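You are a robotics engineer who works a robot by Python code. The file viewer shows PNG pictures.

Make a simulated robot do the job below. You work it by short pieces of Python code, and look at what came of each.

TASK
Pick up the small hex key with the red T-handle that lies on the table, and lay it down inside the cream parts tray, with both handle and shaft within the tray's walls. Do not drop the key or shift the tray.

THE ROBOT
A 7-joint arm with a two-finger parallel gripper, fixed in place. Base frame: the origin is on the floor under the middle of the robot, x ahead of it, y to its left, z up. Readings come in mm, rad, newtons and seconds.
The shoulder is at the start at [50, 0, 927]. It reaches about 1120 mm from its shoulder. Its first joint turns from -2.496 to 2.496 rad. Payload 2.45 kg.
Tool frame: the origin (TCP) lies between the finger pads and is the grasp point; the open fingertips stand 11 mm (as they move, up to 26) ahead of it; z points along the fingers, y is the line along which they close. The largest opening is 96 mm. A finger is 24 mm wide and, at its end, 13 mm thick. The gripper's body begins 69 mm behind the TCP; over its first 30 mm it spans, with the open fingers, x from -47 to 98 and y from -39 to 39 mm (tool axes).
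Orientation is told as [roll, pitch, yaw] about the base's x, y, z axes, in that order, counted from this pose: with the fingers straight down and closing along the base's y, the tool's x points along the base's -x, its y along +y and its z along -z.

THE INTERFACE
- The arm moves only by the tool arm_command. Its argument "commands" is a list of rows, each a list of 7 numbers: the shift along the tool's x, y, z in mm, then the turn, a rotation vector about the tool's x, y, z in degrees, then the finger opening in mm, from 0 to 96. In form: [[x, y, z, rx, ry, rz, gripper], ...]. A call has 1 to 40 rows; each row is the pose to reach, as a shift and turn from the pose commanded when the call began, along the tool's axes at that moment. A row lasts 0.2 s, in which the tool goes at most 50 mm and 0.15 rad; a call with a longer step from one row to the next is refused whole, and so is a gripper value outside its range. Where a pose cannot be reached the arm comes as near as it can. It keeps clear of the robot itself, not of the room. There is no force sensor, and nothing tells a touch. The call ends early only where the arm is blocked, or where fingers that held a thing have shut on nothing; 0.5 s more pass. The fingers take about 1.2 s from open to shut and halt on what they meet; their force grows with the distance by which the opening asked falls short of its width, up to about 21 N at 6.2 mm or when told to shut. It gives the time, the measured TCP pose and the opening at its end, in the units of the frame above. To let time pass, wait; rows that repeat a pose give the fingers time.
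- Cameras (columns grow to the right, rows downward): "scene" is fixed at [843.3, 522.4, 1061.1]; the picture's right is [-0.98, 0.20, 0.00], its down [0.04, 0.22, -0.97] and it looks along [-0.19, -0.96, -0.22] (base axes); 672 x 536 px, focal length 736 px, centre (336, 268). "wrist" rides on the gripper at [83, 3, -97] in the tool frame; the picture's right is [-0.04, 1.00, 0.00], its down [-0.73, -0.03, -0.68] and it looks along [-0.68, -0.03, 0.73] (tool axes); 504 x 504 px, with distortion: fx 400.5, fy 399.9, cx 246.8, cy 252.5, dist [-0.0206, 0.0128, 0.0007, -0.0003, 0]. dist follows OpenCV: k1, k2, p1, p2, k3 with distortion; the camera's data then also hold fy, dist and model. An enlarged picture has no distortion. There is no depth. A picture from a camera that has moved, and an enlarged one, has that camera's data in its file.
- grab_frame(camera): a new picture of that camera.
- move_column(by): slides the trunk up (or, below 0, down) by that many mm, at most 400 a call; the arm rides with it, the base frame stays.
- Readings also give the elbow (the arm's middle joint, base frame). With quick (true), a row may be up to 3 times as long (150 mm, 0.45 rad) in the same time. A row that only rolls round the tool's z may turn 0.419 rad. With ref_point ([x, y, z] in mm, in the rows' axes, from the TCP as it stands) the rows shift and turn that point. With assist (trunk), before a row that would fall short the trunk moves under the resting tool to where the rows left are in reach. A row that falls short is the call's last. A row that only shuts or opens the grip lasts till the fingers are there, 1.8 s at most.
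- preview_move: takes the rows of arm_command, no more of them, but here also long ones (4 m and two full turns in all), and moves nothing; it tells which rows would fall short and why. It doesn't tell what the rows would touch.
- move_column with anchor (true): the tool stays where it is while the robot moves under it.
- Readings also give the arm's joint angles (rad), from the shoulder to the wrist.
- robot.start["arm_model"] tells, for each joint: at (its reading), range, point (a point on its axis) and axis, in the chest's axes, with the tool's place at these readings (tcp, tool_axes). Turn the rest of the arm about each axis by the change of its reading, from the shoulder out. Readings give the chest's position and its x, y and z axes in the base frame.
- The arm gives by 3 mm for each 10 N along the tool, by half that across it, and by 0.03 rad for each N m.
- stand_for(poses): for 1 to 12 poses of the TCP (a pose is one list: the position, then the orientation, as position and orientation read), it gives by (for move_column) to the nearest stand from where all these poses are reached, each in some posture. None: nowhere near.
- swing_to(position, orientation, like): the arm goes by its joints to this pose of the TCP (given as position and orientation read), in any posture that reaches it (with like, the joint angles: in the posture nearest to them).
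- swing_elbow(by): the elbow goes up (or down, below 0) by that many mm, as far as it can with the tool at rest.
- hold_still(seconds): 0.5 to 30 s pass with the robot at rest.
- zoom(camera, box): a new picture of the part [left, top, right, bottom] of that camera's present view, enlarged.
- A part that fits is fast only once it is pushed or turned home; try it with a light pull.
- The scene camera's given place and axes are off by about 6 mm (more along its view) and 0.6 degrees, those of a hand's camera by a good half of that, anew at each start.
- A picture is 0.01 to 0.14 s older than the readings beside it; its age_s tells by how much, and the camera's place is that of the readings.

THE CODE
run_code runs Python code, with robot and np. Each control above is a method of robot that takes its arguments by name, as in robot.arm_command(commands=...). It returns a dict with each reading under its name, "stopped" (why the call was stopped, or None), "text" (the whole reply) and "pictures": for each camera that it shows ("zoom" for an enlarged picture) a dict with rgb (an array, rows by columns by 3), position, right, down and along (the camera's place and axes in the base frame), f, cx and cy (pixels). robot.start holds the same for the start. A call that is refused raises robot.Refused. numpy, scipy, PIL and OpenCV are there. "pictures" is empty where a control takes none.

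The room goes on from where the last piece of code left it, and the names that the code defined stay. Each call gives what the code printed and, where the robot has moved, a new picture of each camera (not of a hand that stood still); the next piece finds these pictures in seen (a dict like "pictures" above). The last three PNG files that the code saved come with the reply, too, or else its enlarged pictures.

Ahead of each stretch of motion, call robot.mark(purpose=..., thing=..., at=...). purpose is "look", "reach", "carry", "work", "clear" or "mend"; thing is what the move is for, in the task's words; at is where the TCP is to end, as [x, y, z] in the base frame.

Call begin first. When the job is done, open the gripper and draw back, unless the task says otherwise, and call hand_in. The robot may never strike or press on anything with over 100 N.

Request:
begin()

```text
The code runs in /workdir/runs/start0.
time: 0.0
position: [389.4, -396.6, 1080.9]
orientation: [0.001, 0.0, 0.001]
grip_width: 96.2
joint angles: [0.735, 0.152, 0.103, 0.325, -0.187, 0.461, -0.791]
elbow: [235.1, -240.4, 1421.2]
trunk travel left (down, up): [-587.0, 53.0]
chest position: [-0.7, -0.6, 1012.3]
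chest axes: [[1.0, -0.0002, 0.0], [0.0002, 1.0, 0.0001], [0.0, -0.0001, 1.0]]
at 0 s; pictures: scene, wrist
```

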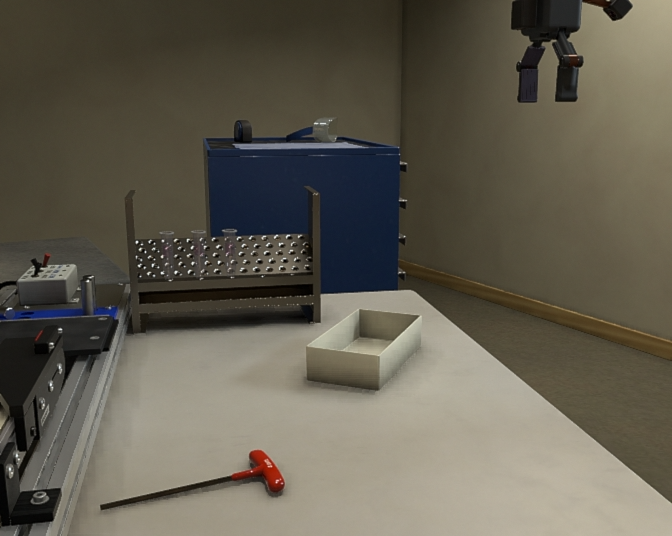

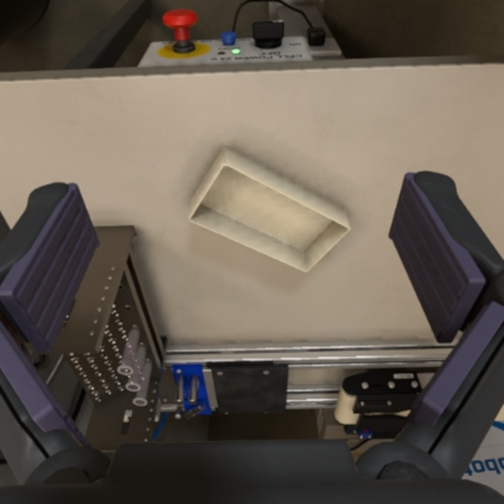

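```python
s=robot.start
print({k:v for k,v in s.items() if k not in('pictures',)})
for k,p in s['pictures'].items():
    print(k,{a:b for a,b in p.items() if a!='rgb'})
from PIL import Image
z1=robot.zoom(camera='scene',box=[85,400,305,535])
z2=robot.zoom(camera='scene',box=[290,290,440,410])
z3=robot.zoom(camera='wrist',box=[170,110,370,310])
for i,z in enumerate([z1,z2,z3]):
    p=z['pictures']['zoom'];print({a:b for a,b in p.items() if a!='rgb'},p['rgb'].shape)
    Image.fromarray(p['rgb']).save(f'z{i}.png')
```

```text
{'stopped': None, 'text': 'time: 0.0\nposition: [389.4, -396.6, 1080.9]\norientation: [0.001, 0.0, 0.001]\ngrip_width: 96.2\njoint angles: [0.735, 0.152, 0.103, 0.325, -0.187, 0.461, -0.791]\nelbow: [235.1, -240.4, 1421.2]\ntrunk travel left (down, up): [-587.0, 53.0]\nchest position: [-0.7, -0.6, 1012.3]\nchest axes: [[1.0, -0.0002, 0.0], [0.0002, 1.0, 0.0001], [0.0, -0.0001, 1.0]]', 'time': 0.0, 'position': [389.4, -396.6, 1080.9], 'orientation': [0.001, 0.0, 0.001], 'grip_width': 96.2, 'joint angles': [0.735, 0.152, 0.103, 0.325, -0.187, 0.461, -0.791], 'elbow': [235.1, -240.4, 1421.2], 'trunk travel left (down, up)': [-587.0, 53.0], 'chest position': [-0.7, -0.6, 1012.3], 'chest axes': [[1.0, -0.0002, 0.0], [0.0002, 1.0, 0.0001], [0.0, -0.0001, 1.0]], 'arm_model': {'at': [0.73496, 0.15202, 0.10228, 0.32411, -0.18692, 0.46129, -0.79098], 'range': [[-2.46091, 2.46091], [-0.41888, 0.64577], [-0.62832, 0.62832], [-0.29671, 0.64577], [-2.86234, 2.86234], [-0.68068, 0.68068], [-3.00197, 3.00197]], 'point': [[50.0, 0.0, -84.9], [73.3, -21.0, 135.5], [114.0, -67.3, 260.3], [237.5, -242.1, 409.4], [285.6, -290.8, 396.4], [389.2, -395.6, 280.5], [389.2, -395.6, 220.5]], 'axis': [[0.0, -0.0001, -1.0], [2.0117, 2.2256, -0.0001], [1.3321, -1.2041, -0.8807], [2.8918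, 2.6655, 0.7297], [0.6909, -0.6987, -0.1857], [2.1332, 2.1094, -0.0006], [0.0, -0.0003, -1.0]], 'slides': [False, False, False, False, False, False, False], 'tcp': [389.2, -395.7, 68.9], 'tool_axes': [[-1.0, 0.0001, 0.0], [0.0001, 1.0, -0.0003], [0.0, -0.0003, -1.0]]}}
scene {'position': array([ 843.3,  522.4, 1061.1]), 'right': array([-0.9805,  0.1964,  0.    ]), 'down': array([ 0.0438,  0.2188, -0.9748]), 'along': array([-0.1914, -0.9558, -0.2231]), 'f': 736.3, 'cx': 336.0, 'cy': 268.0, 'age_s': 0.047}
wrist {'position': array([ 306.6, -392.6, 1178.2]), 'right': array([3.960e-02, 9.992e-01, 4.000e-04]), 'down': array([ 0.7328, -0.0293,  0.6798]), 'along': array([ 0.6793, -0.0267, -0.7334]), 'f': 400.5, 'cx': 246.8, 'cy': 252.5, 'fy': 399.9, 'dist': array([-0.0206,  0.0128,  0.0007, -0.0003,  0.    ]), 'model': 'radial', 'age_s': 0.043}
{'position': array([ 843.3,  522.4, 1061.1]), 'right': array([-0.9805,  0.1964,  0.    ]), 'down': array([ 0.0438,  0.2188, -0.9748]), 'along': array([-0.1914, -0.9558, -0.2231]), 'f': 2249.1, 'cx': 766.7, 'cy': -282.6, 'age_s': 0.047} (536, 672, 3)
{'position': array([ 843.3,  522.4, 1061.1]), 'right': array([-0.9805,  0.1964,  0.    ]), 'down': array([ 0.0438,  0.2188, -0.9748]), 'along': array([-0.1914, -0.9558, -0.2231]), 'f': 3288.9, 'cx': 206.5, 'cy': -98.3, 'age_s': 0.047} (536, 672, 3)
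{'position': array([ 306.6, -392.6, 1178.2]), 'right': array([3.960e-02, 9.992e-01, 4.000e-04]), 'down': array([ 0.7328, -0.0293,  0.6798]), 'along': array([ 0.6793, -0.0267, -0.7334]), 'f': 1003.6, 'cx': 193.3, 'cy': 359.4, 'age_s': 0.043} (504, 504, 3)
at 0 s; pictures: z0.png, z1.png, z2.png
```

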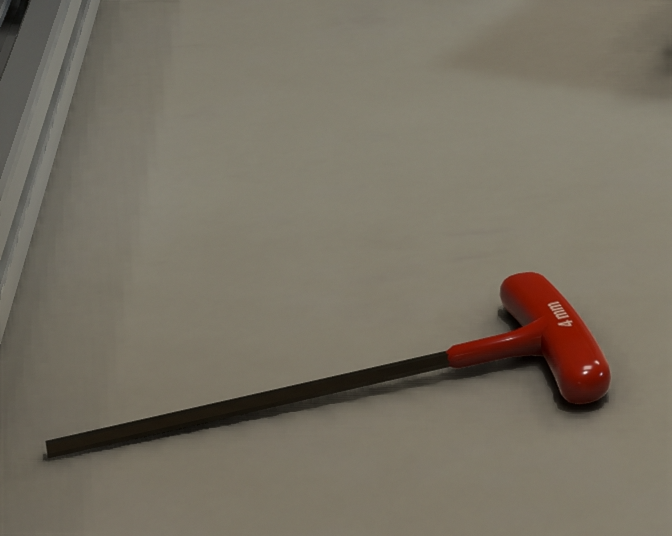

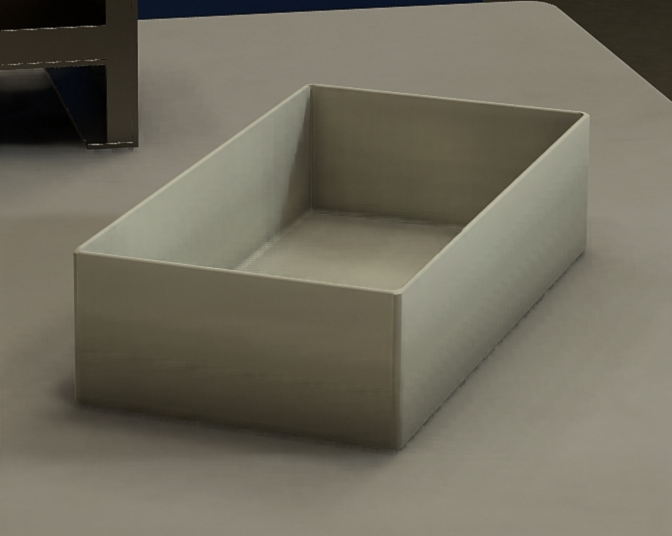

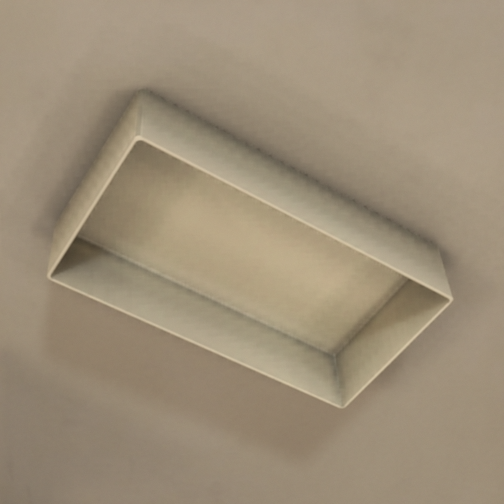

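```python
P1,P2,P3=[z['pictures']['zoom'] for z in (z1,z2,z3)]
import cv2
def ray(p,u,v):
    if 'dist' in p and p.get('dist') is not None:
        K=np.array([[p['f'],0,p['cx']],[0,p.get('fy',p['f']),p['cy']],[0,0,1]])
        x,y=cv2.undistortPoints(np.array([[[u,v]]],float),K,np.array(p['dist']))[0,0]
    else:
        x,y=(u-p['cx'])/p['f'],(v-p['cy'])/p['f']
    d=p['along']+x*p['right']+y*p['down']
    return np.array(p['position']),d/np.linalg.norm(d)
def tri(*rs):
    A=np.zeros((3,3));b=np.zeros(3)
    for o,d in rs:
        M=np.eye(3)-np.outer(d,d);A+=M;b+=M@o
    X=np.linalg.solve(A,b)
    return X,[np.linalg.norm(np.cross(X-o,d)) for o,d in rs]
def onz(r,z):
    o,d=r;return o+d*(z-o[2])/d[2]
def proj(p,X):
    d=np.array(X)-p['position'];x=d@p['right']/(d@p['along']);y=d@p['down']/(d@p['along'])
    if p.get('dist') is not None:
        k1,k2,p1,p2,k3=p['dist'];r=x*x+y*y;c=1+k1*r+k2*r*r
        x,y=x*c+2*p1*x*y+p2*(r+2*x*x),y*c+p1*(r+2*y*y)+2*p2*x*y
    return np.array([p['cx']+p['f']*x,p['cy']+p.get('fy',p['f'])*y])
np.set_printoptions(precision=2,suppress=True)
cs=[((77,252),(343,407)),((400,292),(452,299)),((587,114),(138,137)),((310,85),(48,277))]
rim=[]
for a,b in cs:
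    X,e=tri(ray(P2,*a),ray(P3,*b));rim.append(X);print(X,e)
rim=np.array(rim)
print([np.linalg.norm(rim[i]-rim[(i+1)%4]) for i in range(4)])
print('bottom')
for a,b in [((400,449),(439,251)),((586,252),(143,89)),((312,209),(78,237))]:
    print(tri(ray(P2,*a),ray(P3,*b)))
for z in (730,740,750,760):
    print(z,[onz(ray(P1,*q),z) for q in [(47,449),(450,357),(522,288),(588,384)]])
```

```text
[ 714.94 -321.24  772.46] [np.float64(6.160931608360014), np.float64(6.160931608359945)]
[ 637.89 -269.42  772.71] [np.float64(5.6539887627097025), np.float64(5.653988762709624)]
[ 537.68 -424.59  770.12] [np.float64(6.165563288860379), np.float64(6.165563288860604)]
[ 614.75 -476.36  770.73] [np.float64(7.198258739076793), np.float64(7.198258739076689)]
[np.float64(92.85300388484933), np.float64(184.73300041699991), np.float64(92.8505271645192), np.float64(184.67589811655418)]
bottom
(array([ 638.4 , -267.94,  729.76]), [np.float64(6.3197844470032365), np.float64(6.319784447003385)])
(array([ 537.38, -423.77,  724.93]), [np.float64(6.381963259410837), np.float64(6.381963259410841)])
(array([ 617.19, -464.27,  732.85]), [np.float64(7.66039408069422), np.float64(7.6603940806940125)])
730 [array([927.03, -58.34, 730.  ]), array([816.25, -87.26, 730.  ]), array([ 791.49, -126.32,  730.  ]), array([778.3 , -63.83, 730.  ])]
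740 [array([924.5, -40.8, 740. ]), array([817.06, -68.84, 740.  ]), array([ 793.05, -106.72,  740.  ]), array([780.27, -46.13, 740.  ])]
750 [array([921.97, -23.26, 750.  ]), array([817.88, -50.43, 750.  ]), array([794.62, -87.13, 750.  ]), array([782.23, -28.42, 750.  ])]
760 [array([919.44,  -5.72, 760.  ]), array([818.7 , -32.02, 760.  ]), array([796.18, -67.54, 760.  ]), array([784.19, -10.72, 760.  ])]
at 0 s; pictures: none, as the robot has not moved
```

```python
from scipy.spatial.transform import Rotation as Rot
R0=np.diag([-1.,1,-1])
def Rof(rpy): return Rot.from_euler('xyz',rpy).as_matrix()@R0
cmd={'p':np.array(s['position']),'R':Rof(s['orientation']),'g':96.}
def rows_from(poses):
    out=[]
    for p,R,g in poses:
        out.append([*(cmd['R'].T@(np.array(p)-cmd['p'])),*np.degrees(Rot.from_matrix(cmd['R'].T@R).as_rotvec()),float(g)])
    return [[float(x) for x in r] for r in out]
def line(p,yaw,g,n,ctrl=None):
    p=np.array(p,float);R=Rof([0,0,yaw]);rv=Rot.from_matrix(cmd['R'].T@R).as_rotvec();out=[]
    for i in range(1,n+1):
        t=i/n;u=0.5-0.5*np.cos(np.pi*t)
        q=cmd['p']+(p-cmd['p'])*u if ctrl is None else (1-u)**2*cmd['p']+2*u*(1-u)*np.array(ctrl)+u*u*p
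        out.append((q,cmd['R']@Rot.from_rotvec(rv*u).as_matrix(),cmd['g']+(g-cmd['g'])*u))
    return out
def go(poses,**k):
    r=robot.arm_command(commands=rows_from(poses),**k)
    cmd['p'],cmd['R'],cmd['g']=np.array(poses[-1][0],float),poses[-1][1],poses[-1][2]
    print(r['text']);return r
ps=line([790,-85,850],np.radians(12),40,22,ctrl=[640,-200,1020])
print(robot.preview_move(commands=rows_from(ps))['text'])
allp=[([790,-85,850],Rof([0,0,.21]),40),([810,-80,752],Rof([0,0,.21]),40),([800,-90,860],Rof([0,0,.21]),40),([605,-405,860],Rof([0,0,1.0]),40),([605,-405,755],Rof([0,0,1.0]),40)]
print(robot.preview_move(commands=rows_from(allp))['text'])
print(robot.stand_for(poses=[[790,-85,850,0,0,.21],[810,-80,750,0,0,.21],[605,-405,880,0,0,1.0],[605,-405,752,0,0,1.0]])['text'])
```

```text
every row is in reach
would fall short: row 2, 3 (row 2: the arm can't take that pose from this posture; short by 75.0 mm and 0.0 rad; another posture of the arm reaches the last pose; with assist the robot looks for a place from which the rows are in reach)
by: None
at 0 s; pictures: scene, wrist
```

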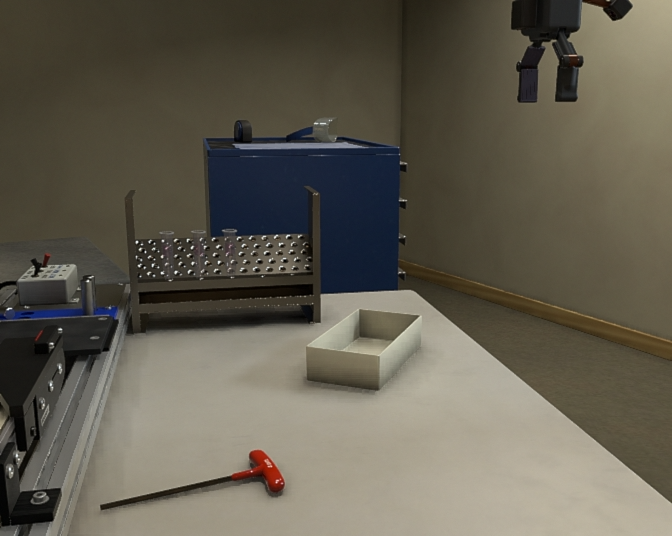

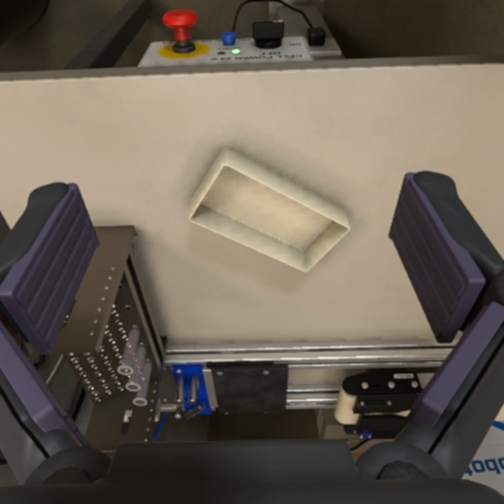

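```python
L=[[790,-85,850,0,0,.21],[810,-80,750,0,0,.21],[605,-405,880,0,0,1.0],[605,-405,752,0,0,1.0]]
for p in L: print(p,robot.stand_for(poses=[p])['text'])
for pit in (-.1,-.2,-.3): print(pit,robot.stand_for(poses=[[810,-80,750,0,pit,.21]])['text'])
print(robot.preview_move(commands=rows_from(allp[:2]))['text'])
am=s['arm_model'];cp=np.array(s['chest position'])
def fk(q,dz=0):
    T=np.eye(4);pts=[]
    for i in range(7):
        pts.append((T@np.r_[am['point'][i],1])[:3]+cp+[0,0,dz])
        R=Rot.from_rotvec(np.array(am['axis'][i])*(q[i]-am['at'][i])).as_matrix();c=np.array(am['point'][i])
        M=np.eye(4);M[:3,:3]=R;M[:3,3]=c-R@c;T=T@M
    return (T@np.r_[am['tcp'],1])[:3]+cp+[0,0,dz],T[:3,:3]@np.array(am['tool_axes']).T,pts
from scipy.optimize import least_squares
lo,hi=np.array(am['range']).T
def ik(p,R,dz,q0=None):
    q0=np.array(am['at']) if q0 is None else q0
    def f(q):
        a,b,_=fk(q,dz);return np.r_[a-p,300*Rot.from_matrix(b@R.T).as_rotvec(),0.5*(q-q0)]
    r=least_squares(f,np.clip(q0,lo+1e-4,hi-1e-4),bounds=(lo,hi));return r.x,np.linalg.norm(r.fun[:6])
for dz in (50,0,-100,-200,-300,-400,-500):
    print(dz)
    for p in L:
        q,e=ik(np.array(p[:3]),Rof(p[3:]),dz);print('  ',q,round(e,1),fk(q,dz)[2][3])
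```

```text
[790, -85, 850, 0, 0, 0.21] by: 0.0
[810, -80, 750, 0, 0, 0.21] by: None
[605, -405, 880, 0, 0, 1.0] by: 0.0
[605, -405, 752, 0, 0, 1.0] by: 0.0
-0.1 by: 0.0
-0.2 by: 0.0
-0.3 by: 0.0
would fall short: row 2 (row 2: the arm can't take that pose from this posture; short by 75.0 mm and 0.0 rad; no clear posture reaches the last pose from here; it does with the tool turned by [-0.262, -0.052, 0.0] rad about the base axes; with assist the robot looks for a place from which the rows are in reach)
50
   [ 0.07  0.48  0.02 -0.01 -0.    0.53 -0.32] 71.3 [ 459.77  -47.12 1121.02]
   [ 0.06  0.53  0.02 -0.01  0.    0.47 -0.31] 109.2 [ 446.48  -42.03 1070.47]
   [ 0.59  0.47  0.02 -0.01 -0.01  0.57 -1.63] 19.4 [ 385.5  -244.91 1134.76]
   [ 0.59  0.54  0.02 -0.01  0.    0.5  -1.63] 46.6 [ 370.08 -234.08 1063.29]
0
   [ 0.07  0.46  0.02 -0.01 -0.01  0.56 -0.32] 64.6 [ 464.27  -47.52 1098.57]
   [ 0.06  0.51  0.02 -0.01 -0.    0.49 -0.31] 96.7 [ 454.23  -42.72 1045.71]
   [ 0.59  0.45  0.02 -0.01 -0.01  0.6  -1.63] 14.3 [ 388.55 -246.98 1114.22]
   [ 0.59  0.51  0.02 -0.01 -0.    0.53 -1.63] 33.6 [ 377.3  -239.19 1040.32]
-100
   [ 0.07  0.41  0.02 -0.01 -0.01  0.61 -0.33] 60.1 [ 467.34  -47.65 1054.81]
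   [ 0.06  0.46  0.02 -0.01 -0.01  0.55 -0.32] 80.4 [464.76 -43.6  999.03]
   [ 0.59  0.4   0.02 -0.01 -0.02  0.65 -1.63] 13.6 [ 389.15 -247.13 1073.93]
   [ 0.59  0.46  0.02 -0.01 -0.01  0.59 -1.63] 16.8 [ 387.06 -245.98  997.65]
-200
   [ 0.07  0.36  0.02 -0.01 -0.02  0.65 -0.33] 67.4 [ 462.37  -46.89 1010.49]
   [ 0.06  0.41  0.02 -0.01 -0.01  0.6  -0.32] 75.9 [467.77 -43.71 954.22]
   [ 0.59  0.33  0.02  0.01 -0.02  0.68 -1.63] 25.7 [ 380.26 -240.55 1043.48]
   [ 0.59  0.41  0.02 -0.01 -0.01  0.64 -1.63] 12.5 [ 389.73 -247.64  957.22]
-300
   [ 0.07  0.31  0.02 -0.   -0.02  0.68 -0.33] 86.3 [449.13 -45.24 966.15]
   [ 0.06  0.36  0.02 -0.01 -0.02  0.64 -0.32] 83.0 [463.05 -43.02 908.86]
   [ 0.59  0.27  0.02  0.04 -0.03  0.68 -1.63] 52.2 [ 359.16 -225.44 1015.33]
   [ 0.59  0.36  0.02 -0.   -0.02  0.68 -1.63] 20.8 [ 384.43 -243.56  920.22]
-400
   [ 0.07  0.26  0.02  0.02 -0.03  0.68 -0.33] 116.8 [424.94 -42.53 925.21]
   [ 0.06  0.32  0.02 -0.01 -0.02  0.67 -0.32] 101.4 [451.22 -41.62 860.7 ]
   [ 0.58  0.21  0.02  0.06 -0.04  0.68 -1.63] 90.3 [ 333.4  -206.92  969.98]
   [ 0.59  0.29  0.02  0.04 -0.03  0.68 -1.63] 43.5 [ 365.8  -230.19  897.  ]
-500
   [ 0.07  0.21  0.02  0.03 -0.04  0.68 -0.33] 157.2 [397.61 -39.44 870.92]
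   [ 0.06  0.27  0.02  0.01 -0.03  0.68 -0.32] 130.6 [429.89 -39.36 815.95]
   [ 0.58  0.17  0.02  0.07 -0.05  0.68 -1.63] 136.8 [ 307.67 -188.32  909.82]
   [ 0.58  0.23  0.02  0.06 -0.04  0.68 -1.63] 78.7 [ 340.76 -212.24  856.3 ]
at 0 s; pictures: scene, wrist
```

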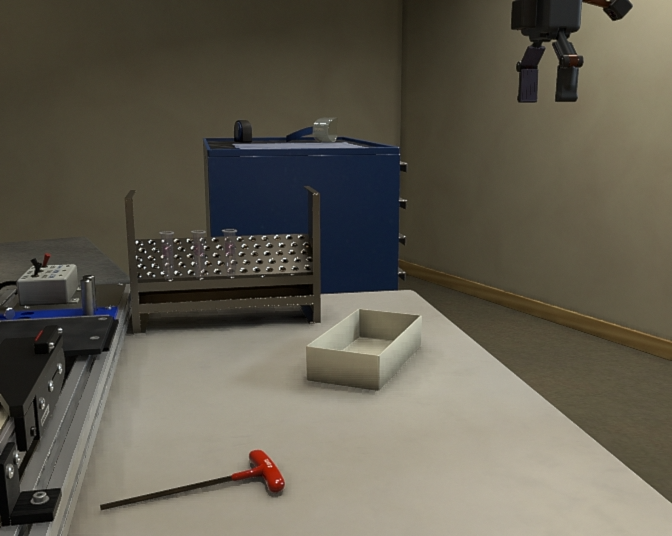

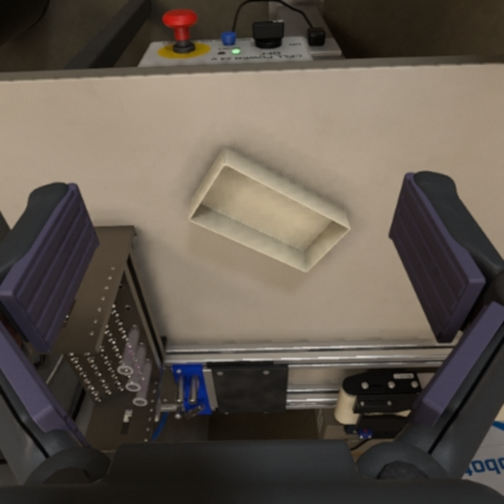

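```python
for pit in (-.1,-.15,-.2,-.25,-.3):
  for x in (810,825):
    A=Rof([0,pit,.21]);B=Rof([0,pit,1.0])
    allp=[([640,-200,1000],A,40),([x-40,-88,860],A,40),([x,-80,748],A,40),([x-20,-90,840],A,40),([605,-405,850],B,40),([605,-405,752],B,40)]
    print(pit,x,robot.preview_move(commands=rows_from(allp))['text'])
```

```text
-0.1 810 every row is in reach
-0.1 825 would fall short: row 3 (row 3: the arm can't take that pose from this posture; short by 19.0 mm and 0.0 rad; another posture of the arm reaches the last pose; with assist the robot looks for a place from which the rows are in reach)
-0.15 810 every row is in reach
-0.15 825 every row is in reach
-0.2 810 every row is in reach
-0.2 825 every row is in reach
-0.25 810 every row is in reach
-0.25 825 every row is in reach
-0.3 810 every row is in reach
-0.3 825 every row is in reach
at 0 s; pictures: scene, wrist
```

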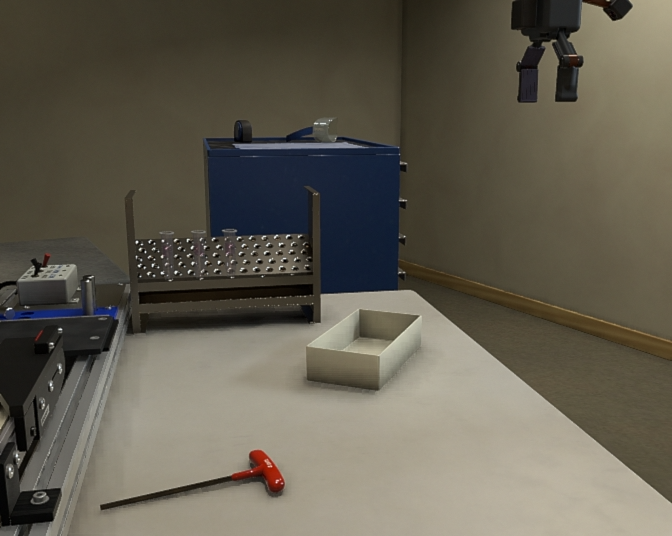

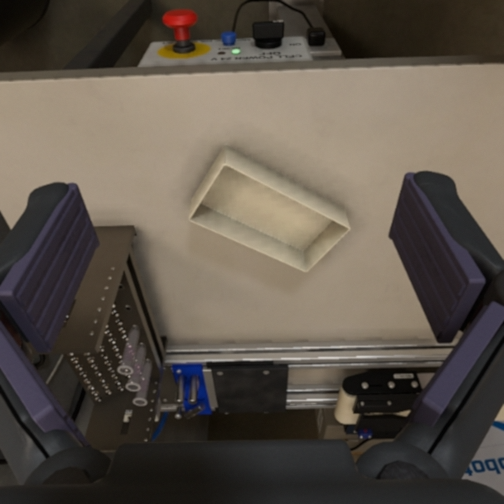

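```python
PIT=-0.16
def line(p,yaw,g,n,ctrl=None,pit=None):
    p=np.array(p,float);R=Rof([0,PIT if pit is None else pit,yaw]);rv=Rot.from_matrix(cmd['R'].T@R).as_rotvec();out=[]
    for i in range(1,n+1):
        t=i/n;u=0.5-0.5*np.cos(np.pi*t)
        q=cmd['p']+(p-cmd['p'])*u if ctrl is None else (1-u)**2*cmd['p']+2*u*(1-u)*np.array(ctrl)+u*u*p
        out.append((q,cmd['R']@Rot.from_rotvec(rv*u).as_matrix(),cmd['g']+(g-cmd['g'])*u))
    return out
ps=line([765,-90,850],0.21,44,21,ctrl=[640,-170,990])
pv=robot.preview_move(commands=rows_from(ps))['text'];print(pv)
if 'every row' in pv:
    robot.mark(purpose='reach',thing='small hex key with the red T-handle',at=[765,-90,850])
    r1=go(ps)
```

```text
every row is in reach
time: 4.5
position: [765.7, -89.7, 849.4]
orientation: [0.003, -0.156, 0.207]
grip_width: 45.2
joint angles: [0.243, 0.398, -0.07, 0.176, 0.115, 0.365, -0.363]
elbow: [521.5, -75.1, 1207.4]
joints allow a turn about the tool's z of: [3.491, -2.793]
trunk travel left (down, up): [-587.0, 53.0]
chest position: [-0.6, -0.4, 1012.3]
chest axes: [[1.0, 0.0, -0.0001], [0.0, 1.0, -0.0001], [0.0001, 0.0001, 1.0]]
at 4 s; pictures: scene, wrist
```

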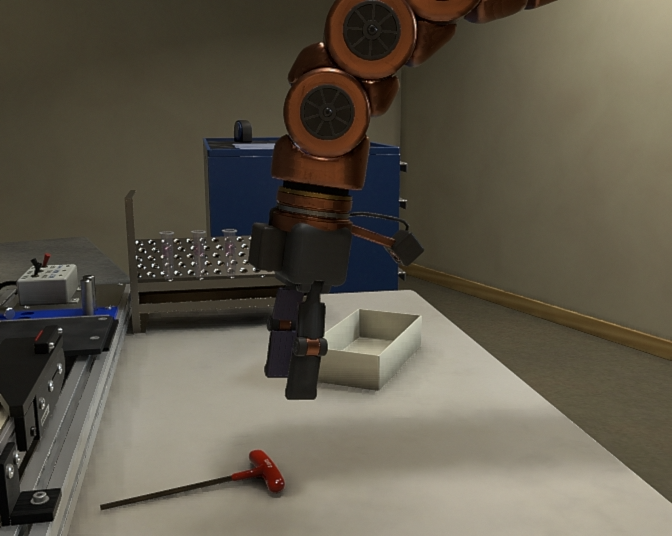

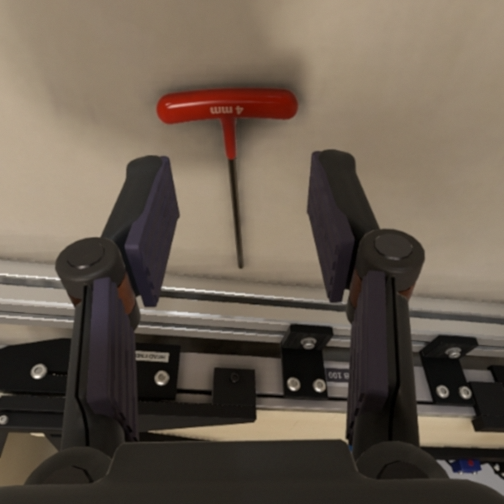

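```python
def Z(cam,box,name):
    p=robot.zoom(camera=cam,box=box)['pictures']['zoom'];Image.fromarray(p['rgb']).save(name+'.png');return p
W1=Z('wrist',[130,70,340,280],'a')
S1=Z('scene',[235,300,365,404],'b')
W2=Z('wrist',[110,110,390,390],'c')
w1=seen['wrist'];sc1=seen['scene']
print({a:b for a,b in W1.items() if a!='rgb'})
```

```text
{'position': array([ 669.3, -107.3,  932.8]), 'right': array([-0.17,  0.99,  0.01]), 'down': array([0.61, 0.1 , 0.79]), 'along': array([ 0.77,  0.14, -0.62]), 'f': 954.7, 'cx': 280.1, 'cy': 438.1, 'age_s': 0.027}
at 4 s; pictures: a.png, b.png, c.png
```

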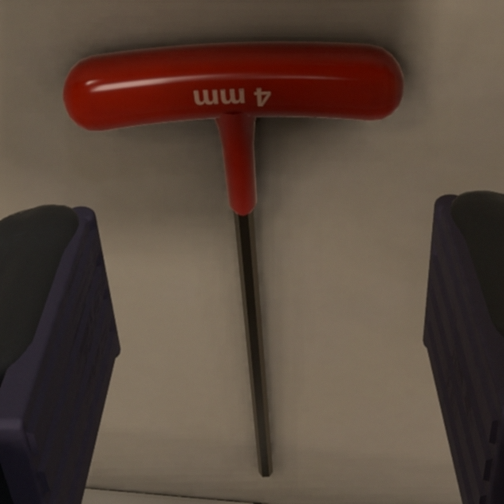

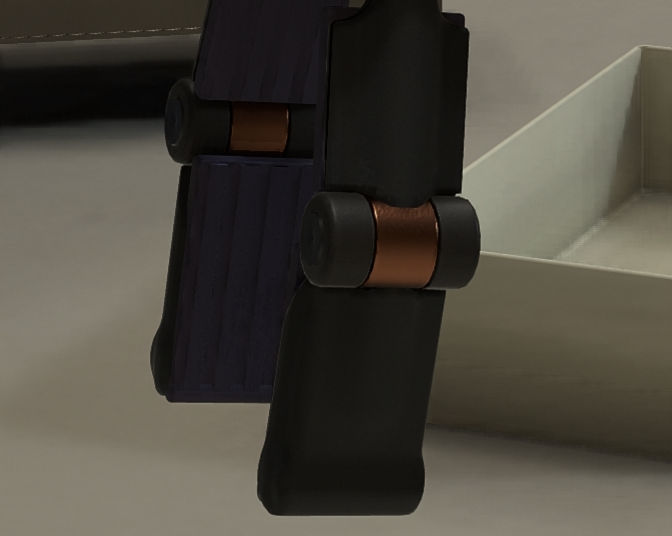

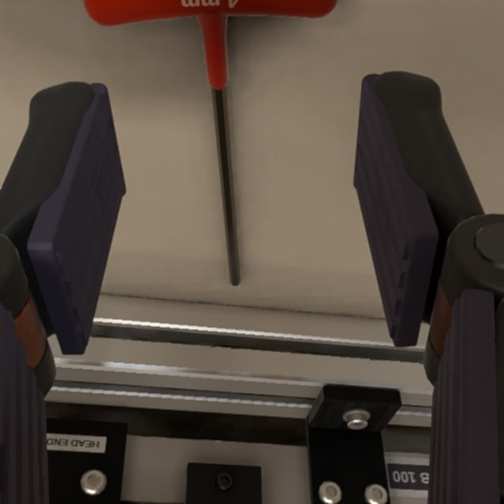

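```python
def tool(r): return np.array(r['position']),Rof(r['orientation'])
T0,T1=tool(s),tool(r1)
def adj(p,e):
    B=np.array([p['right'],p['down'],p['along']]).T
    B2=B@Rot.from_rotvec(e[3:]).as_matrix()
    q=dict(p);q['position']=p['position']+B@e[:3];q['right'],q['down'],q['along']=B2.T;return q
# name: list of (cam kind, pic, u, v, sigma px)
obs={}
for i,(a,b) in enumerate(cs): obs[f'rim{i}']=[('s',P2,*a,2),('w',P3,*b,1.5)]
obs['b1']=[('s',P2,400,449,3),('w',P3,439,251,4)]
obs['b2']=[('s',P2,586,252,3),('w',P3,143,89,4)]
obs['tip']=[('s',P1,47,449,2),('w',W1,265.5,472,2)]
obs['slv']=[('s',P1,449,357,2),('w',W1,243.5,207,4)]
obs['hR']=[('s',P1,585,380,3),('w',W1,367,83,3)]
obs['hL']=[('s',P1,524,294,3),('w',W1,101,92,3)]
obs['four']=[('s',P1,565,323,2),('w',W1,262,97,2)]
# finger points: (kind,pic,T,half opening,sx,sy,which,u,v,sigma)
fo=[('w',W2,T1,22.6,1,-1,0,106,86,4),('w',W2,T1,22.6,-1,-1,0,126,191,3),('w',W2,T1,22.6,1,1,0,362,76,4),('w',W2,T1,22.6,-1,1,0,354,183,3),
    ('w',W2,T1,22.6,1,-1,1,52,245,4),('w',W2,T1,22.6,-1,-1,1,85,353,3),('w',W2,T1,22.6,1,1,1,422,233,12),('w',W2,T1,22.6,-1,1,1,394,344,3),
    ('s',S1,T1,22.6,-1,-1,0,167,402,3),('s',S1,T1,22.6,-1,-1,1,193,160,5)]
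def BA():
    names=list(obs)
    X0=np.array([tri(*[ray(o[1],o[2],o[3]) for o in obs[n]])[0] for n in names])
    def f(x):
        E={'s':x[:6],'w':x[6:12]};zt,zb,hw,dy=x[12:16];X=x[16:].reshape(-1,3);r=[]
        r+=list(x[:3]/[4,4,8])+list(x[3:6]/0.008)+list(x[6:9]/[2.5,2.5,4])+list(x[9:12]/0.005)+[(zt-23)/2,(zb+18)/10,(hw-11.5)/1,dy/1]
        for n,Xi in zip(names,X):
            for k,p,u,v,sg in obs[n]: r+=list((proj(adj(p,E[k]),Xi)-[u,v])/sg)
        for k,p,T,h,sx,sy,w,u,v,sg in fo:
            r+=list((proj(adj(p,E[k]),T[0]+T[1]@[sx*hw,sy*(h+dy),(zt,zb)[w]])-[u,v])/sg)
        return np.array(r)
    r=least_squares(f,np.r_[np.zeros(12),23,-18,11.5,0,X0.ravel()],x_scale='jac')
    sd=np.sqrt(np.diag(np.linalg.inv(r.jac.T@r.jac)))
    print('scene',r.x[:3],np.degrees(r.x[3:6]),'wrist',r.x[6:9],np.degrees(r.x[9:12]),'fing',r.x[12:16],'cost',r.cost,len(r.fun)-len(r.x))
    print(r.fun[16:])
    X=dict(zip(names,r.x[16:].reshape(-1,3)))
    for n,d in zip(names,sd[16:].reshape(-1,3)): print(n,X[n],d)
    return {'s':r.x[:6],'w':r.x[6:12]},X
E,X=BA()
d=X['tip']-X['slv'];print(np.arctan2(d[1],d[0]),np.linalg.norm(d))
```

```text
scene [-1.83 -5.19  4.58] [ 0.59 -0.3   0.02] wrist [2.1  2.09 7.86] [-0.04  0.06  0.01] fing [ 23.72 -19.66  11.72   1.41] cost 14.696818984020808 31
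[ 0.3   0.27 -0.19  0.6  -0.1  -0.07  0.06 -0.16 -0.02 -0.01  0.01 -0.02
  0.06  0.05 -0.03  0.08 -0.25 -0.15  0.3  -0.73 -0.17 -0.09  0.15 -0.35
 -0.09 -0.1   0.07 -0.15  0.09  0.07 -0.09  0.17 -0.15 -0.07  0.06 -0.1
  0.55  0.37 -0.21  0.4   0.23  0.13 -0.09  0.16 -0.9   0.01 -1.17 -0.87
  1.11  0.16  1.25 -0.69  1.12 -0.    1.18  0.2  -1.35  0.13 -1.61  0.62
 -0.85 -0.53  0.65  0.06]
rim0 [ 716.11 -322.82  783.16] [1.2  2.06 2.33]
rim1 [ 639.14 -272.87  783.73] [1.24 1.88 2.22]
rim2 [ 540.98 -423.49  783.9 ] [1.61 1.59 2.79]
rim3 [ 617.38 -473.84  783.63] [1.62 1.88 2.86]
b1 [ 639.25 -271.12  741.16] [1.5  2.66 2.47]
b2 [ 540.68 -422.57  739.51] [1.9  2.4  2.99]
tip [929.92 -63.77 742.  ] [1.74 1.09 2.22]
slv [820.38 -86.53 745.76] [0.91 1.03 2.18]
hR [783.5  -65.22 746.13] [0.8  0.8  2.18]
hL [ 795.26 -120.7   745.9 ] [0.91 0.91 2.3 ]
four [786.46 -87.27 752.63] [0.68 0.6  2.09]
0.20479835061455987 111.94095432279947
at 4 s; pictures: none, as the robot has not moved
```

```python
robot.mark(purpose='reach',thing='small hex key with the red T-handle',at=[803,-90.2,798])
r2=go(line([803,-90.2,798],0.207,30,6,ctrl=[793,-91,828]))
W3=Z('wrist',[120,80,380,340],'a')
S2=Z('scene',[205,385,325,505],'b')
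w2=robot.grab_frame(camera='wrist')['pictures']['wrist']
```

```text
time: 6.1
position: [804.1, -90.1, 797.7]
orientation: [-0.002, -0.159, 0.208]
grip_width: 31.2
joint angles: [0.237, 0.48, -0.068, 0.084, 0.07, 0.403, -0.33]
elbow: [549.8, -77.2, 1135.0]
joints allow a turn about the tool's z of: [3.491, -2.793]
trunk travel left (down, up): [-587.0, 53.0]
chest position: [-0.6, -0.5, 1012.3]
chest axes: [[1.0, 0.0, -0.0001], [0.0, 1.0, 0.0], [0.0001, 0.0, 1.0]]
at 6 s; pictures: scene, wrist, a.png, b.png
```

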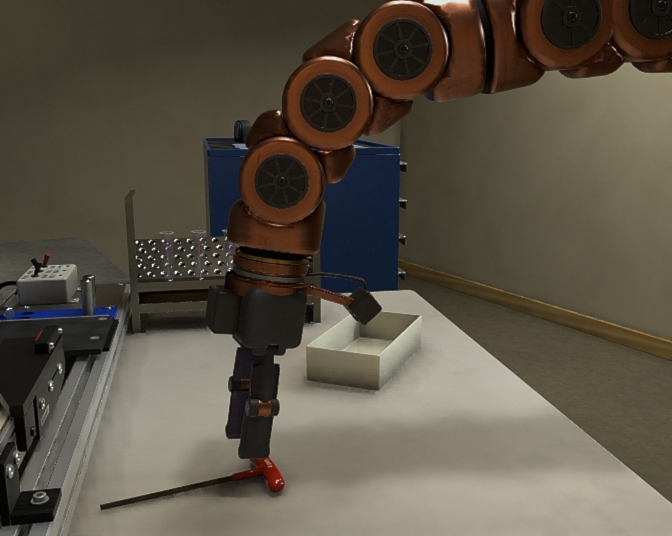

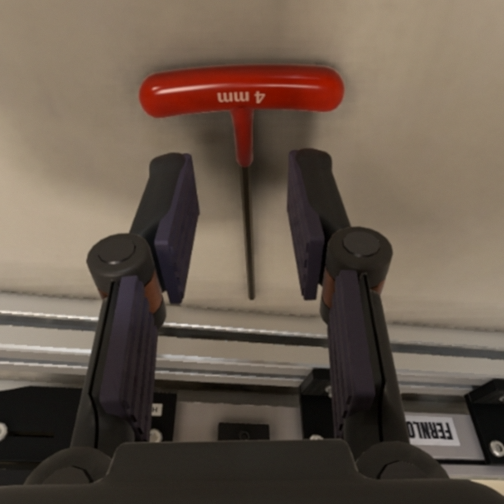

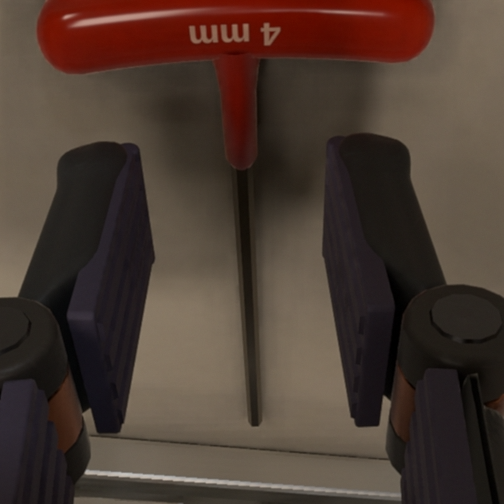

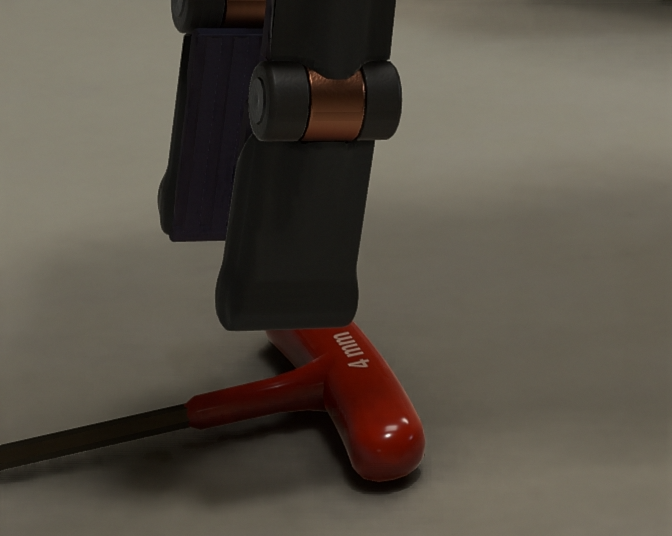

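```python
T2=tool(r2)
obs['tip'].append(('w',W3,255,422,2))
obs['slv']+= [('w',W3,241,159,4),('s',S2,189,414,3)]
obs['four']+=[('w',W3,268,34,2),('s',S2,358,362,3)]
fo+=[('w',W3,T2,15.6,1,-1,0,139,146,4),('w',W3,T2,15.6,-1,-1,0,154,260,3),('w',W3,T2,15.6,1,1,0,328,139,4),('w',W3,T2,15.6,-1,1,0,323,253,3),
     ('w',W3,T2,15.6,-1,-1,1,119,431,3),('w',W3,T2,15.6,-1,1,1,356,425,3),('w',W3,T2,15.6,1,-1,1,94,316,4),('w',W3,T2,15.6,1,1,1,370,310,4),
     ('s',S2,T2,15.6,-1,-1,0,170,241,3),('s',S2,T2,15.6,-1,-1,1,192,31,5)]
E,X=BA()
print('wrist only')
for n in ('tip','slv','four'): print(n,tri(*[ray(o[1],o[2],o[3]) for o in obs[n] if o[0]=='w']))
for n in X: print(n,T2[1].T@(X[n]-T2[0]))
```

```text
scene [-1.73 -4.29  8.55] [ 0.63 -0.31  0.18] wrist [2.43 2.62 8.19] [-0.02  0.   -0.01] fing [ 23.63 -19.41  11.65   1.3 ] cost 34.778662692730876 61
[ 0.27  0.24 -0.16  0.53 -0.06 -0.04  0.04 -0.1  -0.   -0.    0.   -0.
 -0.03 -0.03  0.01 -0.04 -0.21 -0.13  0.25 -0.63 -0.12 -0.07  0.11 -0.26
 -0.07 -0.1  -0.02  0.16  0.09 -0.3   0.19  0.29 -0.21  0.11  0.02  0.23
  0.02 -0.15 -0.03 -0.02  0.01 -0.02  0.63  0.42 -0.24  0.45  0.17 -0.04
 -0.45  0.53  0.26 -0.21  0.21  0.29 -1.1  -0.62 -1.41 -1.73  0.77 -0.46
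  0.88 -1.54  0.86 -1.12  0.84 -1.26 -1.54 -0.23 -2.23 -0.8  -0.76 -0.04
  0.55  0.4  -1.41  0.7  -1.12 -0.21  1.71  0.55  2.38  0.11  1.94  1.92
 -0.62  1.82  0.96  0.83 -1.43  0.21 -0.69 -1.13  0.41  0.21]
rim0 [ 716.28 -323.06  783.33] [1.11 1.72 2.25]
rim1 [ 639.69 -273.07  783.68] [1.14 1.56 2.15]
rim2 [ 541.7  -423.67  783.56] [1.48 1.32 2.75]
rim3 [ 617.81 -474.    783.58] [1.54 1.56 2.8 ]
b1 [ 639.89 -271.45  741.27] [1.4  2.41 2.37]
b2 [ 541.46 -422.86  739.3 ] [1.77 2.19 2.92]
tip [929.15 -63.92 743.35] [1.17 0.76 1.83]
slv [820.28 -86.53 746.63] [0.61 0.66 1.81]
hR [783.63 -65.19 747.04] [0.72 0.72 1.91]
hL [ 795.29 -120.45  746.84] [0.8  0.79 2.02]
four [786.65 -87.26 753.62] [0.49 0.36 1.78]
wrist only
tip (array([918.93, -68.2 , 748.06]), [np.float64(0.08571906322448397), np.float64(0.08571906322436607)])
slv (array([816.82, -89.64, 744.08]), [np.float64(0.014561778368393894), np.float64(0.014561778368164373)])
four (array([782.85, -90.27, 750.08]), [np.float64(0.04602313047118756), np.float64(0.04602313047109785)])
rim0 [ 134.62 -209.82   -6.62]
rim1 [ 198.36 -145.11  -17.32]
rim2 [ 323.76 -272.27  -37.05]
rim3 [ 260.48 -337.21  -26.8 ]
b1 [ 204.56 -143.48   24.64]
b2 [ 330.83 -271.33    6.64]
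tip [-117.55   -0.06   73.89]
slv [-8.28  0.25 53.05]
hR [22.72 28.69 47.61]
hL [ 22.75 -27.79  47.91]
four [23.26  6.47 40.9 ]
at 6 s; pictures: none, as the robot has not moved
```

```python
def BA2(show=True):
    names=list(obs)
    X0=np.array([tri(*[ray(o[1],o[2],o[3]) for o in obs[n]])[0] for n in names])
    hs=sorted({o[3] for o in fo},reverse=True);m=14+3*len(hs)
    def f(x):
        E={'s':x[:6],'w':x[6:12]};Lp,hw=x[12:14];F=x[14:m].reshape(-1,3);X=x[m:].reshape(-1,3);r=[]
        r+=list(x[:3]/[4,4,8])+list(x[3:6]/0.008)+list(x[6:9]/[2.5,2.5,4])+list(x[9:12]/0.005)+[(Lp-43)/10,(hw-11.5)/1]
        for a in F: r+=[(a[0]-24)/3,a[1]/1.5,a[2]/1.5]
        for n,Xi in zip(names,X):
            for k,p,u,v,sg in obs[n]: r+=list((proj(adj(p,E[k]),Xi)-[u,v])/sg)
        for k,p,T,h,sx,sy,w,u,v,sg in fo:
            a=F[hs.index(h)]
            r+=list((proj(adj(p,E[k]),T[0]+T[1]@[sx*hw,sy*(h+a[1+w]),a[0]-w*Lp])-[u,v])/sg)
        return np.array(r)
    r=least_squares(f,np.r_[np.zeros(12),43,11.5,[24,0,0]*len(hs),X0.ravel()],x_scale='jac')
    sd=np.sqrt(np.diag(np.linalg.inv(r.jac.T@r.jac)))
    print('scene',r.x[:3],np.degrees(r.x[3:6]),'wrist',r.x[6:9],np.degrees(r.x[9:12]),'\nfing',r.x[12:m],sd[12:m],'cost',r.cost,len(r.fun)-len(r.x))
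    X=dict(zip(names,r.x[m:].reshape(-1,3)))
    for n,d in zip(names,sd[m:].reshape(-1,3)): print(n,X[n],d)
    return {'s':r.x[:6],'w':r.x[6:12]},X
E,X=BA2()
for n in ('tip','slv','hR','hL'): print(n,T2[1].T@(X[n]-T2[0]))
A=adj(W3,E['w']);z=X['hR'][2]
for q in [(38,22),(435,10),(215,59),(260,58),(80,73),(400,62),(222,110),(257,110),(150,66),(330,60)]: print(q,T2[1].T@(onz(ray(A,*q),z)-T2[0]))
A=adj(W1,E['w'])
for q in [(63,95),(403,80),(235,42),(100,54),(100,130)]: print(q,T2[1].T@(onz(ray(A,*q),z)-T2[0]))
```

```text
scene [-1.07 -4.71  3.36] [ 0.6  -0.35  0.07] wrist [2.21 1.75 7.79] [-0.09  0.1  -0.04] 
fing [42.98 11.76 23.9   0.61  2.12 25.31  0.44  2.12] [0.58 0.21 1.72 0.39 0.38 1.74 0.34 0.31] cost 12.846286867273705 61
rim0 [ 716.4  -322.22  782.94] [1.11 1.74 2.33]
rim1 [ 639.34 -272.3   783.4 ] [1.16 1.58 2.23]
rim2 [ 541.21 -423.17  783.52] [1.5  1.32 2.83]
rim3 [ 617.7  -473.48  783.36] [1.55 1.57 2.88]
b1 [ 639.49 -270.56  740.79] [1.41 2.42 2.45]
b2 [ 540.93 -422.25  739.07] [1.79 2.19 3.  ]
tip [930.38 -63.38 741.74] [1.23 0.78 1.94]
slv [820.58 -86.41 745.03] [0.62 0.67 1.91]
hR [783.62 -64.97 745.52] [0.73 0.72 2.  ]
hL [ 795.45 -120.58  745.32] [0.81 0.8  2.12]
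four [786.65 -87.22 752.1 ] [0.5  0.37 1.87]
tip [-118.59    0.22   75.7 ]
slv [-8.33  0.32 54.68]
hR [22.92 28.91 49.12]
hL [ 22.87 -27.93  49.44]
(38, 22) [ 24.72 -35.22  48.96]
(435, 10) [23.98 36.6  48.93]
(215, 59) [15.97 -3.63 50.29]
(260, 58) [15.82  4.9  50.3 ]
(80, 73) [ 14.11 -29.79  50.65]
(400, 62) [13.85 31.55 50.56]
(222, 110) [ 4.62 -3.02 52.11]
(257, 110) [ 4.32  4.02 52.15]
(150, 66) [ 15.02 -16.14  50.47]
(330, 60) [14.84 18.19 50.43]
(63, 95) [ 22.88 -35.92  49.25]
(403, 80) [23.22 36.47 49.05]
(235, 42) [33.12  1.65 47.53]
(100, 54) [ 31.73 -26.3   47.81]
(100, 130) [ 14.13 -29.63  50.64]
at 6 s; pictures: none, as the robot has not moved
```

```python
robot.mark(purpose='reach',thing='small hex key with the red T-handle',at=[810,-88.5,768])
r3=go(line([809.4,-88.6,768.3],0.206,24,5))
W4=Z('wrist',[100,60,380,340],'a')
S3=Z('scene',[195,420,307,510],'b')
```

```text
time: 7.6
position: [809.1, -88.4, 767.8]
orientation: [-0.001, -0.157, 0.208]
grip_width: 22.9
joint angles: [0.23, 0.511, -0.065, 0.058, 0.056, 0.41, -0.323]
elbow: [556.1, -75.3, 1099.0]
joints allow a turn about the tool's z of: [3.491, -2.793]
trunk travel left (down, up): [-587.0, 53.0]
chest position: [-0.6, -0.5, 1012.3]
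chest axes: [[1.0, 0.0, -0.0001], [0.0, 1.0, 0.0], [0.0001, 0.0, 1.0]]
at 8 s; pictures: scene, wrist, a.png, b.png
```

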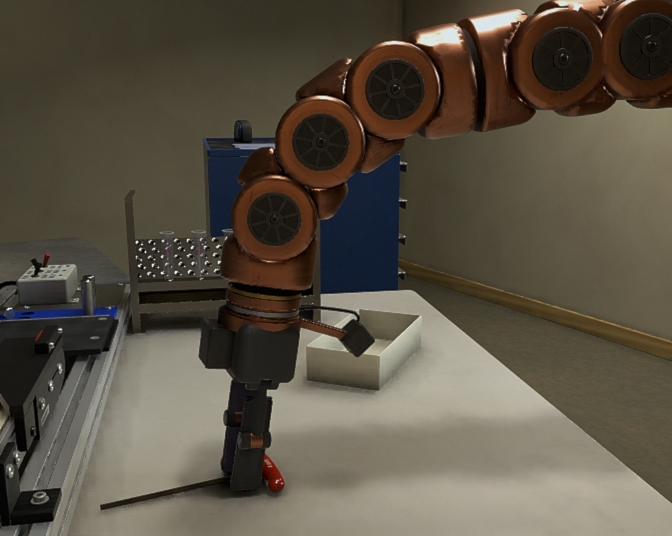

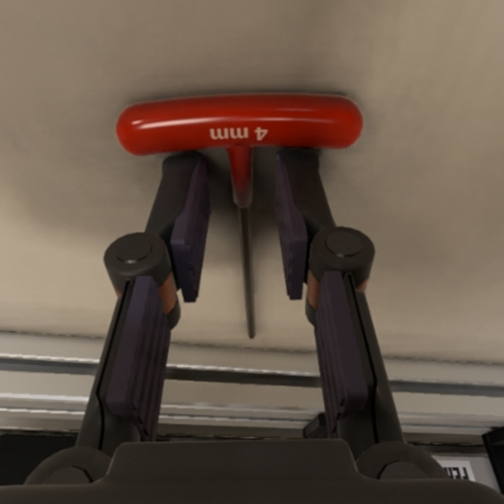

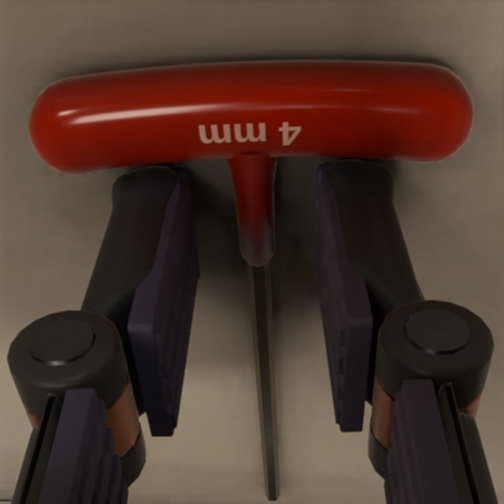

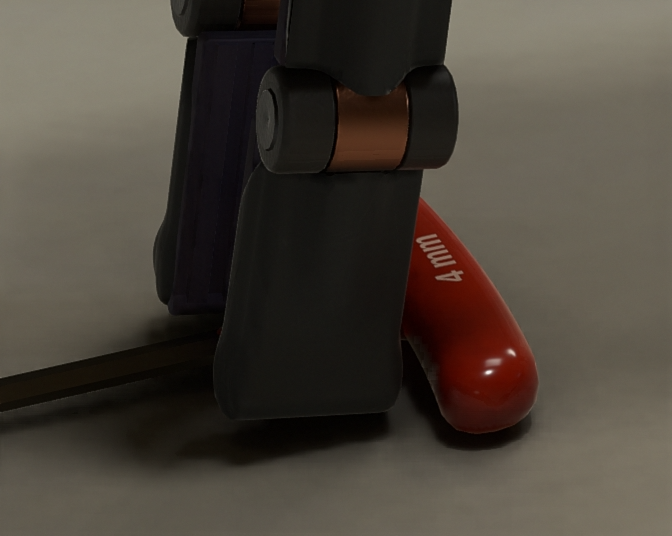

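```python
T3=tool(r3)
obs['tip'].append(('w',W4,273,495,2))
obs['slv']+= [('w',W4,258,256,4)]
obs['four']+=[('w',W4,289,134,2),('s',S3,452,275,3)]
fo+=[('w',W4,T3,11.45,1,-1,0,188,170,4),('w',W4,T3,11.45,-1,-1,0,199,272,4),('w',W4,T3,11.45,1,1,0,318,166,4),('w',W4,T3,11.45,-1,1,0,317,268,4),
     ('w',W4,T3,11.45,-1,-1,1,173,434,3),('w',W4,T3,11.45,-1,1,1,342,430,3),('w',W4,T3,11.45,1,-1,1,154,327,4),('w',W4,T3,11.45,1,1,1,347,322,4),
     ('s',S3,T3,11.45,-1,-1,0,168,314,3),('s',S3,T3,11.45,-1,-1,1,197,35,5)]
E,X=BA2()
for n in ('tip','slv','hR','hL'): print(n,T3[1].T@(X[n]-T3[0]))
for x in (-11.8,11.8): print(T3[0]+T3[1]@[x,0,26])
```

```text
scene [-2.97 -3.92 10.25] [ 0.63 -0.22 -0.06] wrist [1.96 1.63 7.8 ] [-0.14  0.22 -0.01] 
fing [42.74 11.65 23.65  0.55  2.11 24.96  0.4   2.1  23.54  0.39  1.83] [0.46 0.17 1.48 0.37 0.35 1.49 0.32 0.28 1.51 0.36 0.27] cost 23.04957010722524 89
rim0 [ 716.08 -321.23  783.53] [1.04 1.57 2.09]
rim1 [ 639.63 -271.53  784.07] [1.07 1.41 2.  ]
rim2 [ 541.57 -422.47  783.93] [1.4  1.18 2.62]
rim3 [ 617.66 -472.49  783.75] [1.47 1.41 2.66]
b1 [ 639.69 -269.85  741.86] [1.33 2.3  2.22]
b2 [ 541.27 -421.49  739.89] [1.68 2.08 2.78]
tip [928.19 -63.21 743.25] [0.93 0.63 1.57]
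slv [819.59 -86.19 746.43] [0.5  0.51 1.56]
hR [782.96 -65.02 746.87] [0.68 0.68 1.7 ]
hL [ 794.67 -120.19  746.62] [0.75 0.74 1.8 ]
four [785.96 -87.04 753.53] [0.38 0.27 1.52]
tip [-116.39    0.09   43.28]
slv [-7.25  0.01 22.78]
hR [23.76 28.3  17.4 ]
hL [ 23.74 -28.1   17.71]
[824.49 -85.18 743.96]
[801.68 -89.99 740.27]
at 8 s; pictures: none, as the robot has not moved
```

```python
picpose={id(P3):0,id(W1):1,id(W2):1,id(W3):2,id(W4):3}
Ts=[T0,T1,T2,T3]
def BA3():
    names=list(obs)
    X0=np.array([tri(*[ray(o[1],o[2],o[3]) for o in obs[n]])[0] for n in names])
    m0=17;m=m0+6*len(Ts)
    dz={22.6:-2.3,15.6:-1.0,11.45:-0.45}
    def unpack(x):
        E={'s':x[:6],'w':x[6:12]};N=x[m0:m].reshape(-1,6)
        def cam(k,p):
            q=adj(p,E[k])
            if k=='w':
                i=picpose[id(p)];R=Rot.from_rotvec(N[i,3:]).as_matrix()
                q['position']=Ts[i][0]+N[i,:3]+R@(q['position']-Ts[i][0])
                for a in('right','down','along'): q[a]=R@q[a]
            return q
        TT=[(T[0]+n[:3],Rot.from_rotvec(n[3:]).as_matrix()@T[1]) for T,n in zip(Ts,N)]
        return E,N,cam,TT
    def f(x):
        E,N,cam,TT=unpack(x);Lp,hw,zt,a0,a1=x[12:17];X=x[m:].reshape(-1,3);r=[];C={}
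        def c(k,p):
            if id(p) not in C: C[id(p)]=cam(k,p)
            return C[id(p)]
        r+=list(x[:3]/[4,4,8])+list(x[3:6]/0.008)+list(x[6:9]/[2.5,2.5,5])+list(x[9:12]/0.005)+[(Lp-43)/10,(hw-11.5)/1,(zt-26)/.7,a0/1.5,a1/1.5]
        r+=list((N/[.5,.5,.5,.002,.002,.002]).ravel())
        for n,Xi in zip(names,X):
            for k,p,u,v,sg in obs[n]: r+=list((proj(c(k,p),Xi)-[u,v])/sg)
        for k,p,T,h,sx,sy,w,u,v,sg in fo:
            T=TT[[t is T for t in Ts].index(True)]
            r+=list((proj(c(k,p),T[0]+T[1]@[sx*hw,sy*(h+(a0,a1)[w]),zt+dz[h]-w*Lp])-[u,v])/sg)
        return np.array(r)
    r=least_squares(f,np.r_[np.zeros(12),43,11.5,26,0,0,np.zeros(6*len(Ts)),X0.ravel()],x_scale='jac')
    print('scene',r.x[:3],np.degrees(r.x[3:6]),'wrist',r.x[6:9],np.degrees(r.x[9:12]),'\nfing',r.x[12:m0],'cost',r.cost,len(r.fun)-len(r.x))
    E,N,cam,TT=unpack(r.x);print(N[:,:3])
    X=dict(zip(names,r.x[m:].reshape(-1,3)))
    for n in names: print(n,X[n])
    return E,X,TT
E,X,TT=BA3()
for n in ('tip','slv','hR','hL'): print(n,TT[3][1].T@(X[n]-TT[3][0]))
for x in (-11.8,11.8): print(TT[3][0]+TT[3][1]@[x,0,26])
```

```text
scene [-1.76 -5.1   3.36] [ 0.59 -0.28 -0.1 ] wrist [2.   1.39 6.54] [-0.15  0.22 -0.07] 
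fing [43.35 11.75 26.14  0.69  2.27] cost 35.27678802278704 89
[[-0.04  0.03  0.  ]
 [-0.01  0.06 -0.05]
 [-0.08  0.28  0.04]
 [ 0.11 -0.33 -0.06]]
rim0 [ 716.01 -321.01  783.47]
rim1 [ 638.95 -271.24  784.07]
rim2 [ 540.69 -422.45  784.2 ]
rim3 [ 617.24 -472.61  783.9 ]
b1 [ 639.01 -269.47  741.55]
b2 [ 540.34 -421.44  739.84]
tip [929.86 -62.81 742.06]
slv [820.03 -86.15 745.18]
hR [782.95 -64.83 745.61]
hL [ 794.86 -120.54  745.35]
four [786.   -87.04 752.35]
tip [-117.88    0.47   44.62]
slv [-7.46  0.31 24.01]
hR [23.95 28.84 18.58]
hL [ 23.86 -28.13  18.92]
[824.6  -85.51 743.9 ]
[801.79 -90.33 740.21]
at 8 s; pictures: none, as the robot has not moved
```

```python
robot.mark(purpose='reach',thing='small hex key with the red T-handle',at=[809.4,-88.6,768.3])
r4=go([(cmd['p'],cmd['R'],0)])
W5=Z('wrist',[100,60,380,340],'a')
S4=Z('scene',[195,420,307,510],'b')
```

```text
time: 8.4
position: [809.2, -88.4, 767.8]
orientation: [-0.001, -0.157, 0.208]
grip_width: 7.1
joint angles: [0.23, 0.511, -0.065, 0.058, 0.056, 0.41, -0.323]
elbow: [556.1, -75.3, 1099.0]
joints allow a turn about the tool's z of: [3.491, -2.793]
trunk travel left (down, up): [-587.0, 53.0]
chest position: [-0.6, -0.5, 1012.3]
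chest axes: [[1.0, 0.0, -0.0001], [0.0, 1.0, 0.0], [0.0001, 0.0, 1.0]]
at 8 s; pictures: scene, wrist, a.png, b.png
```

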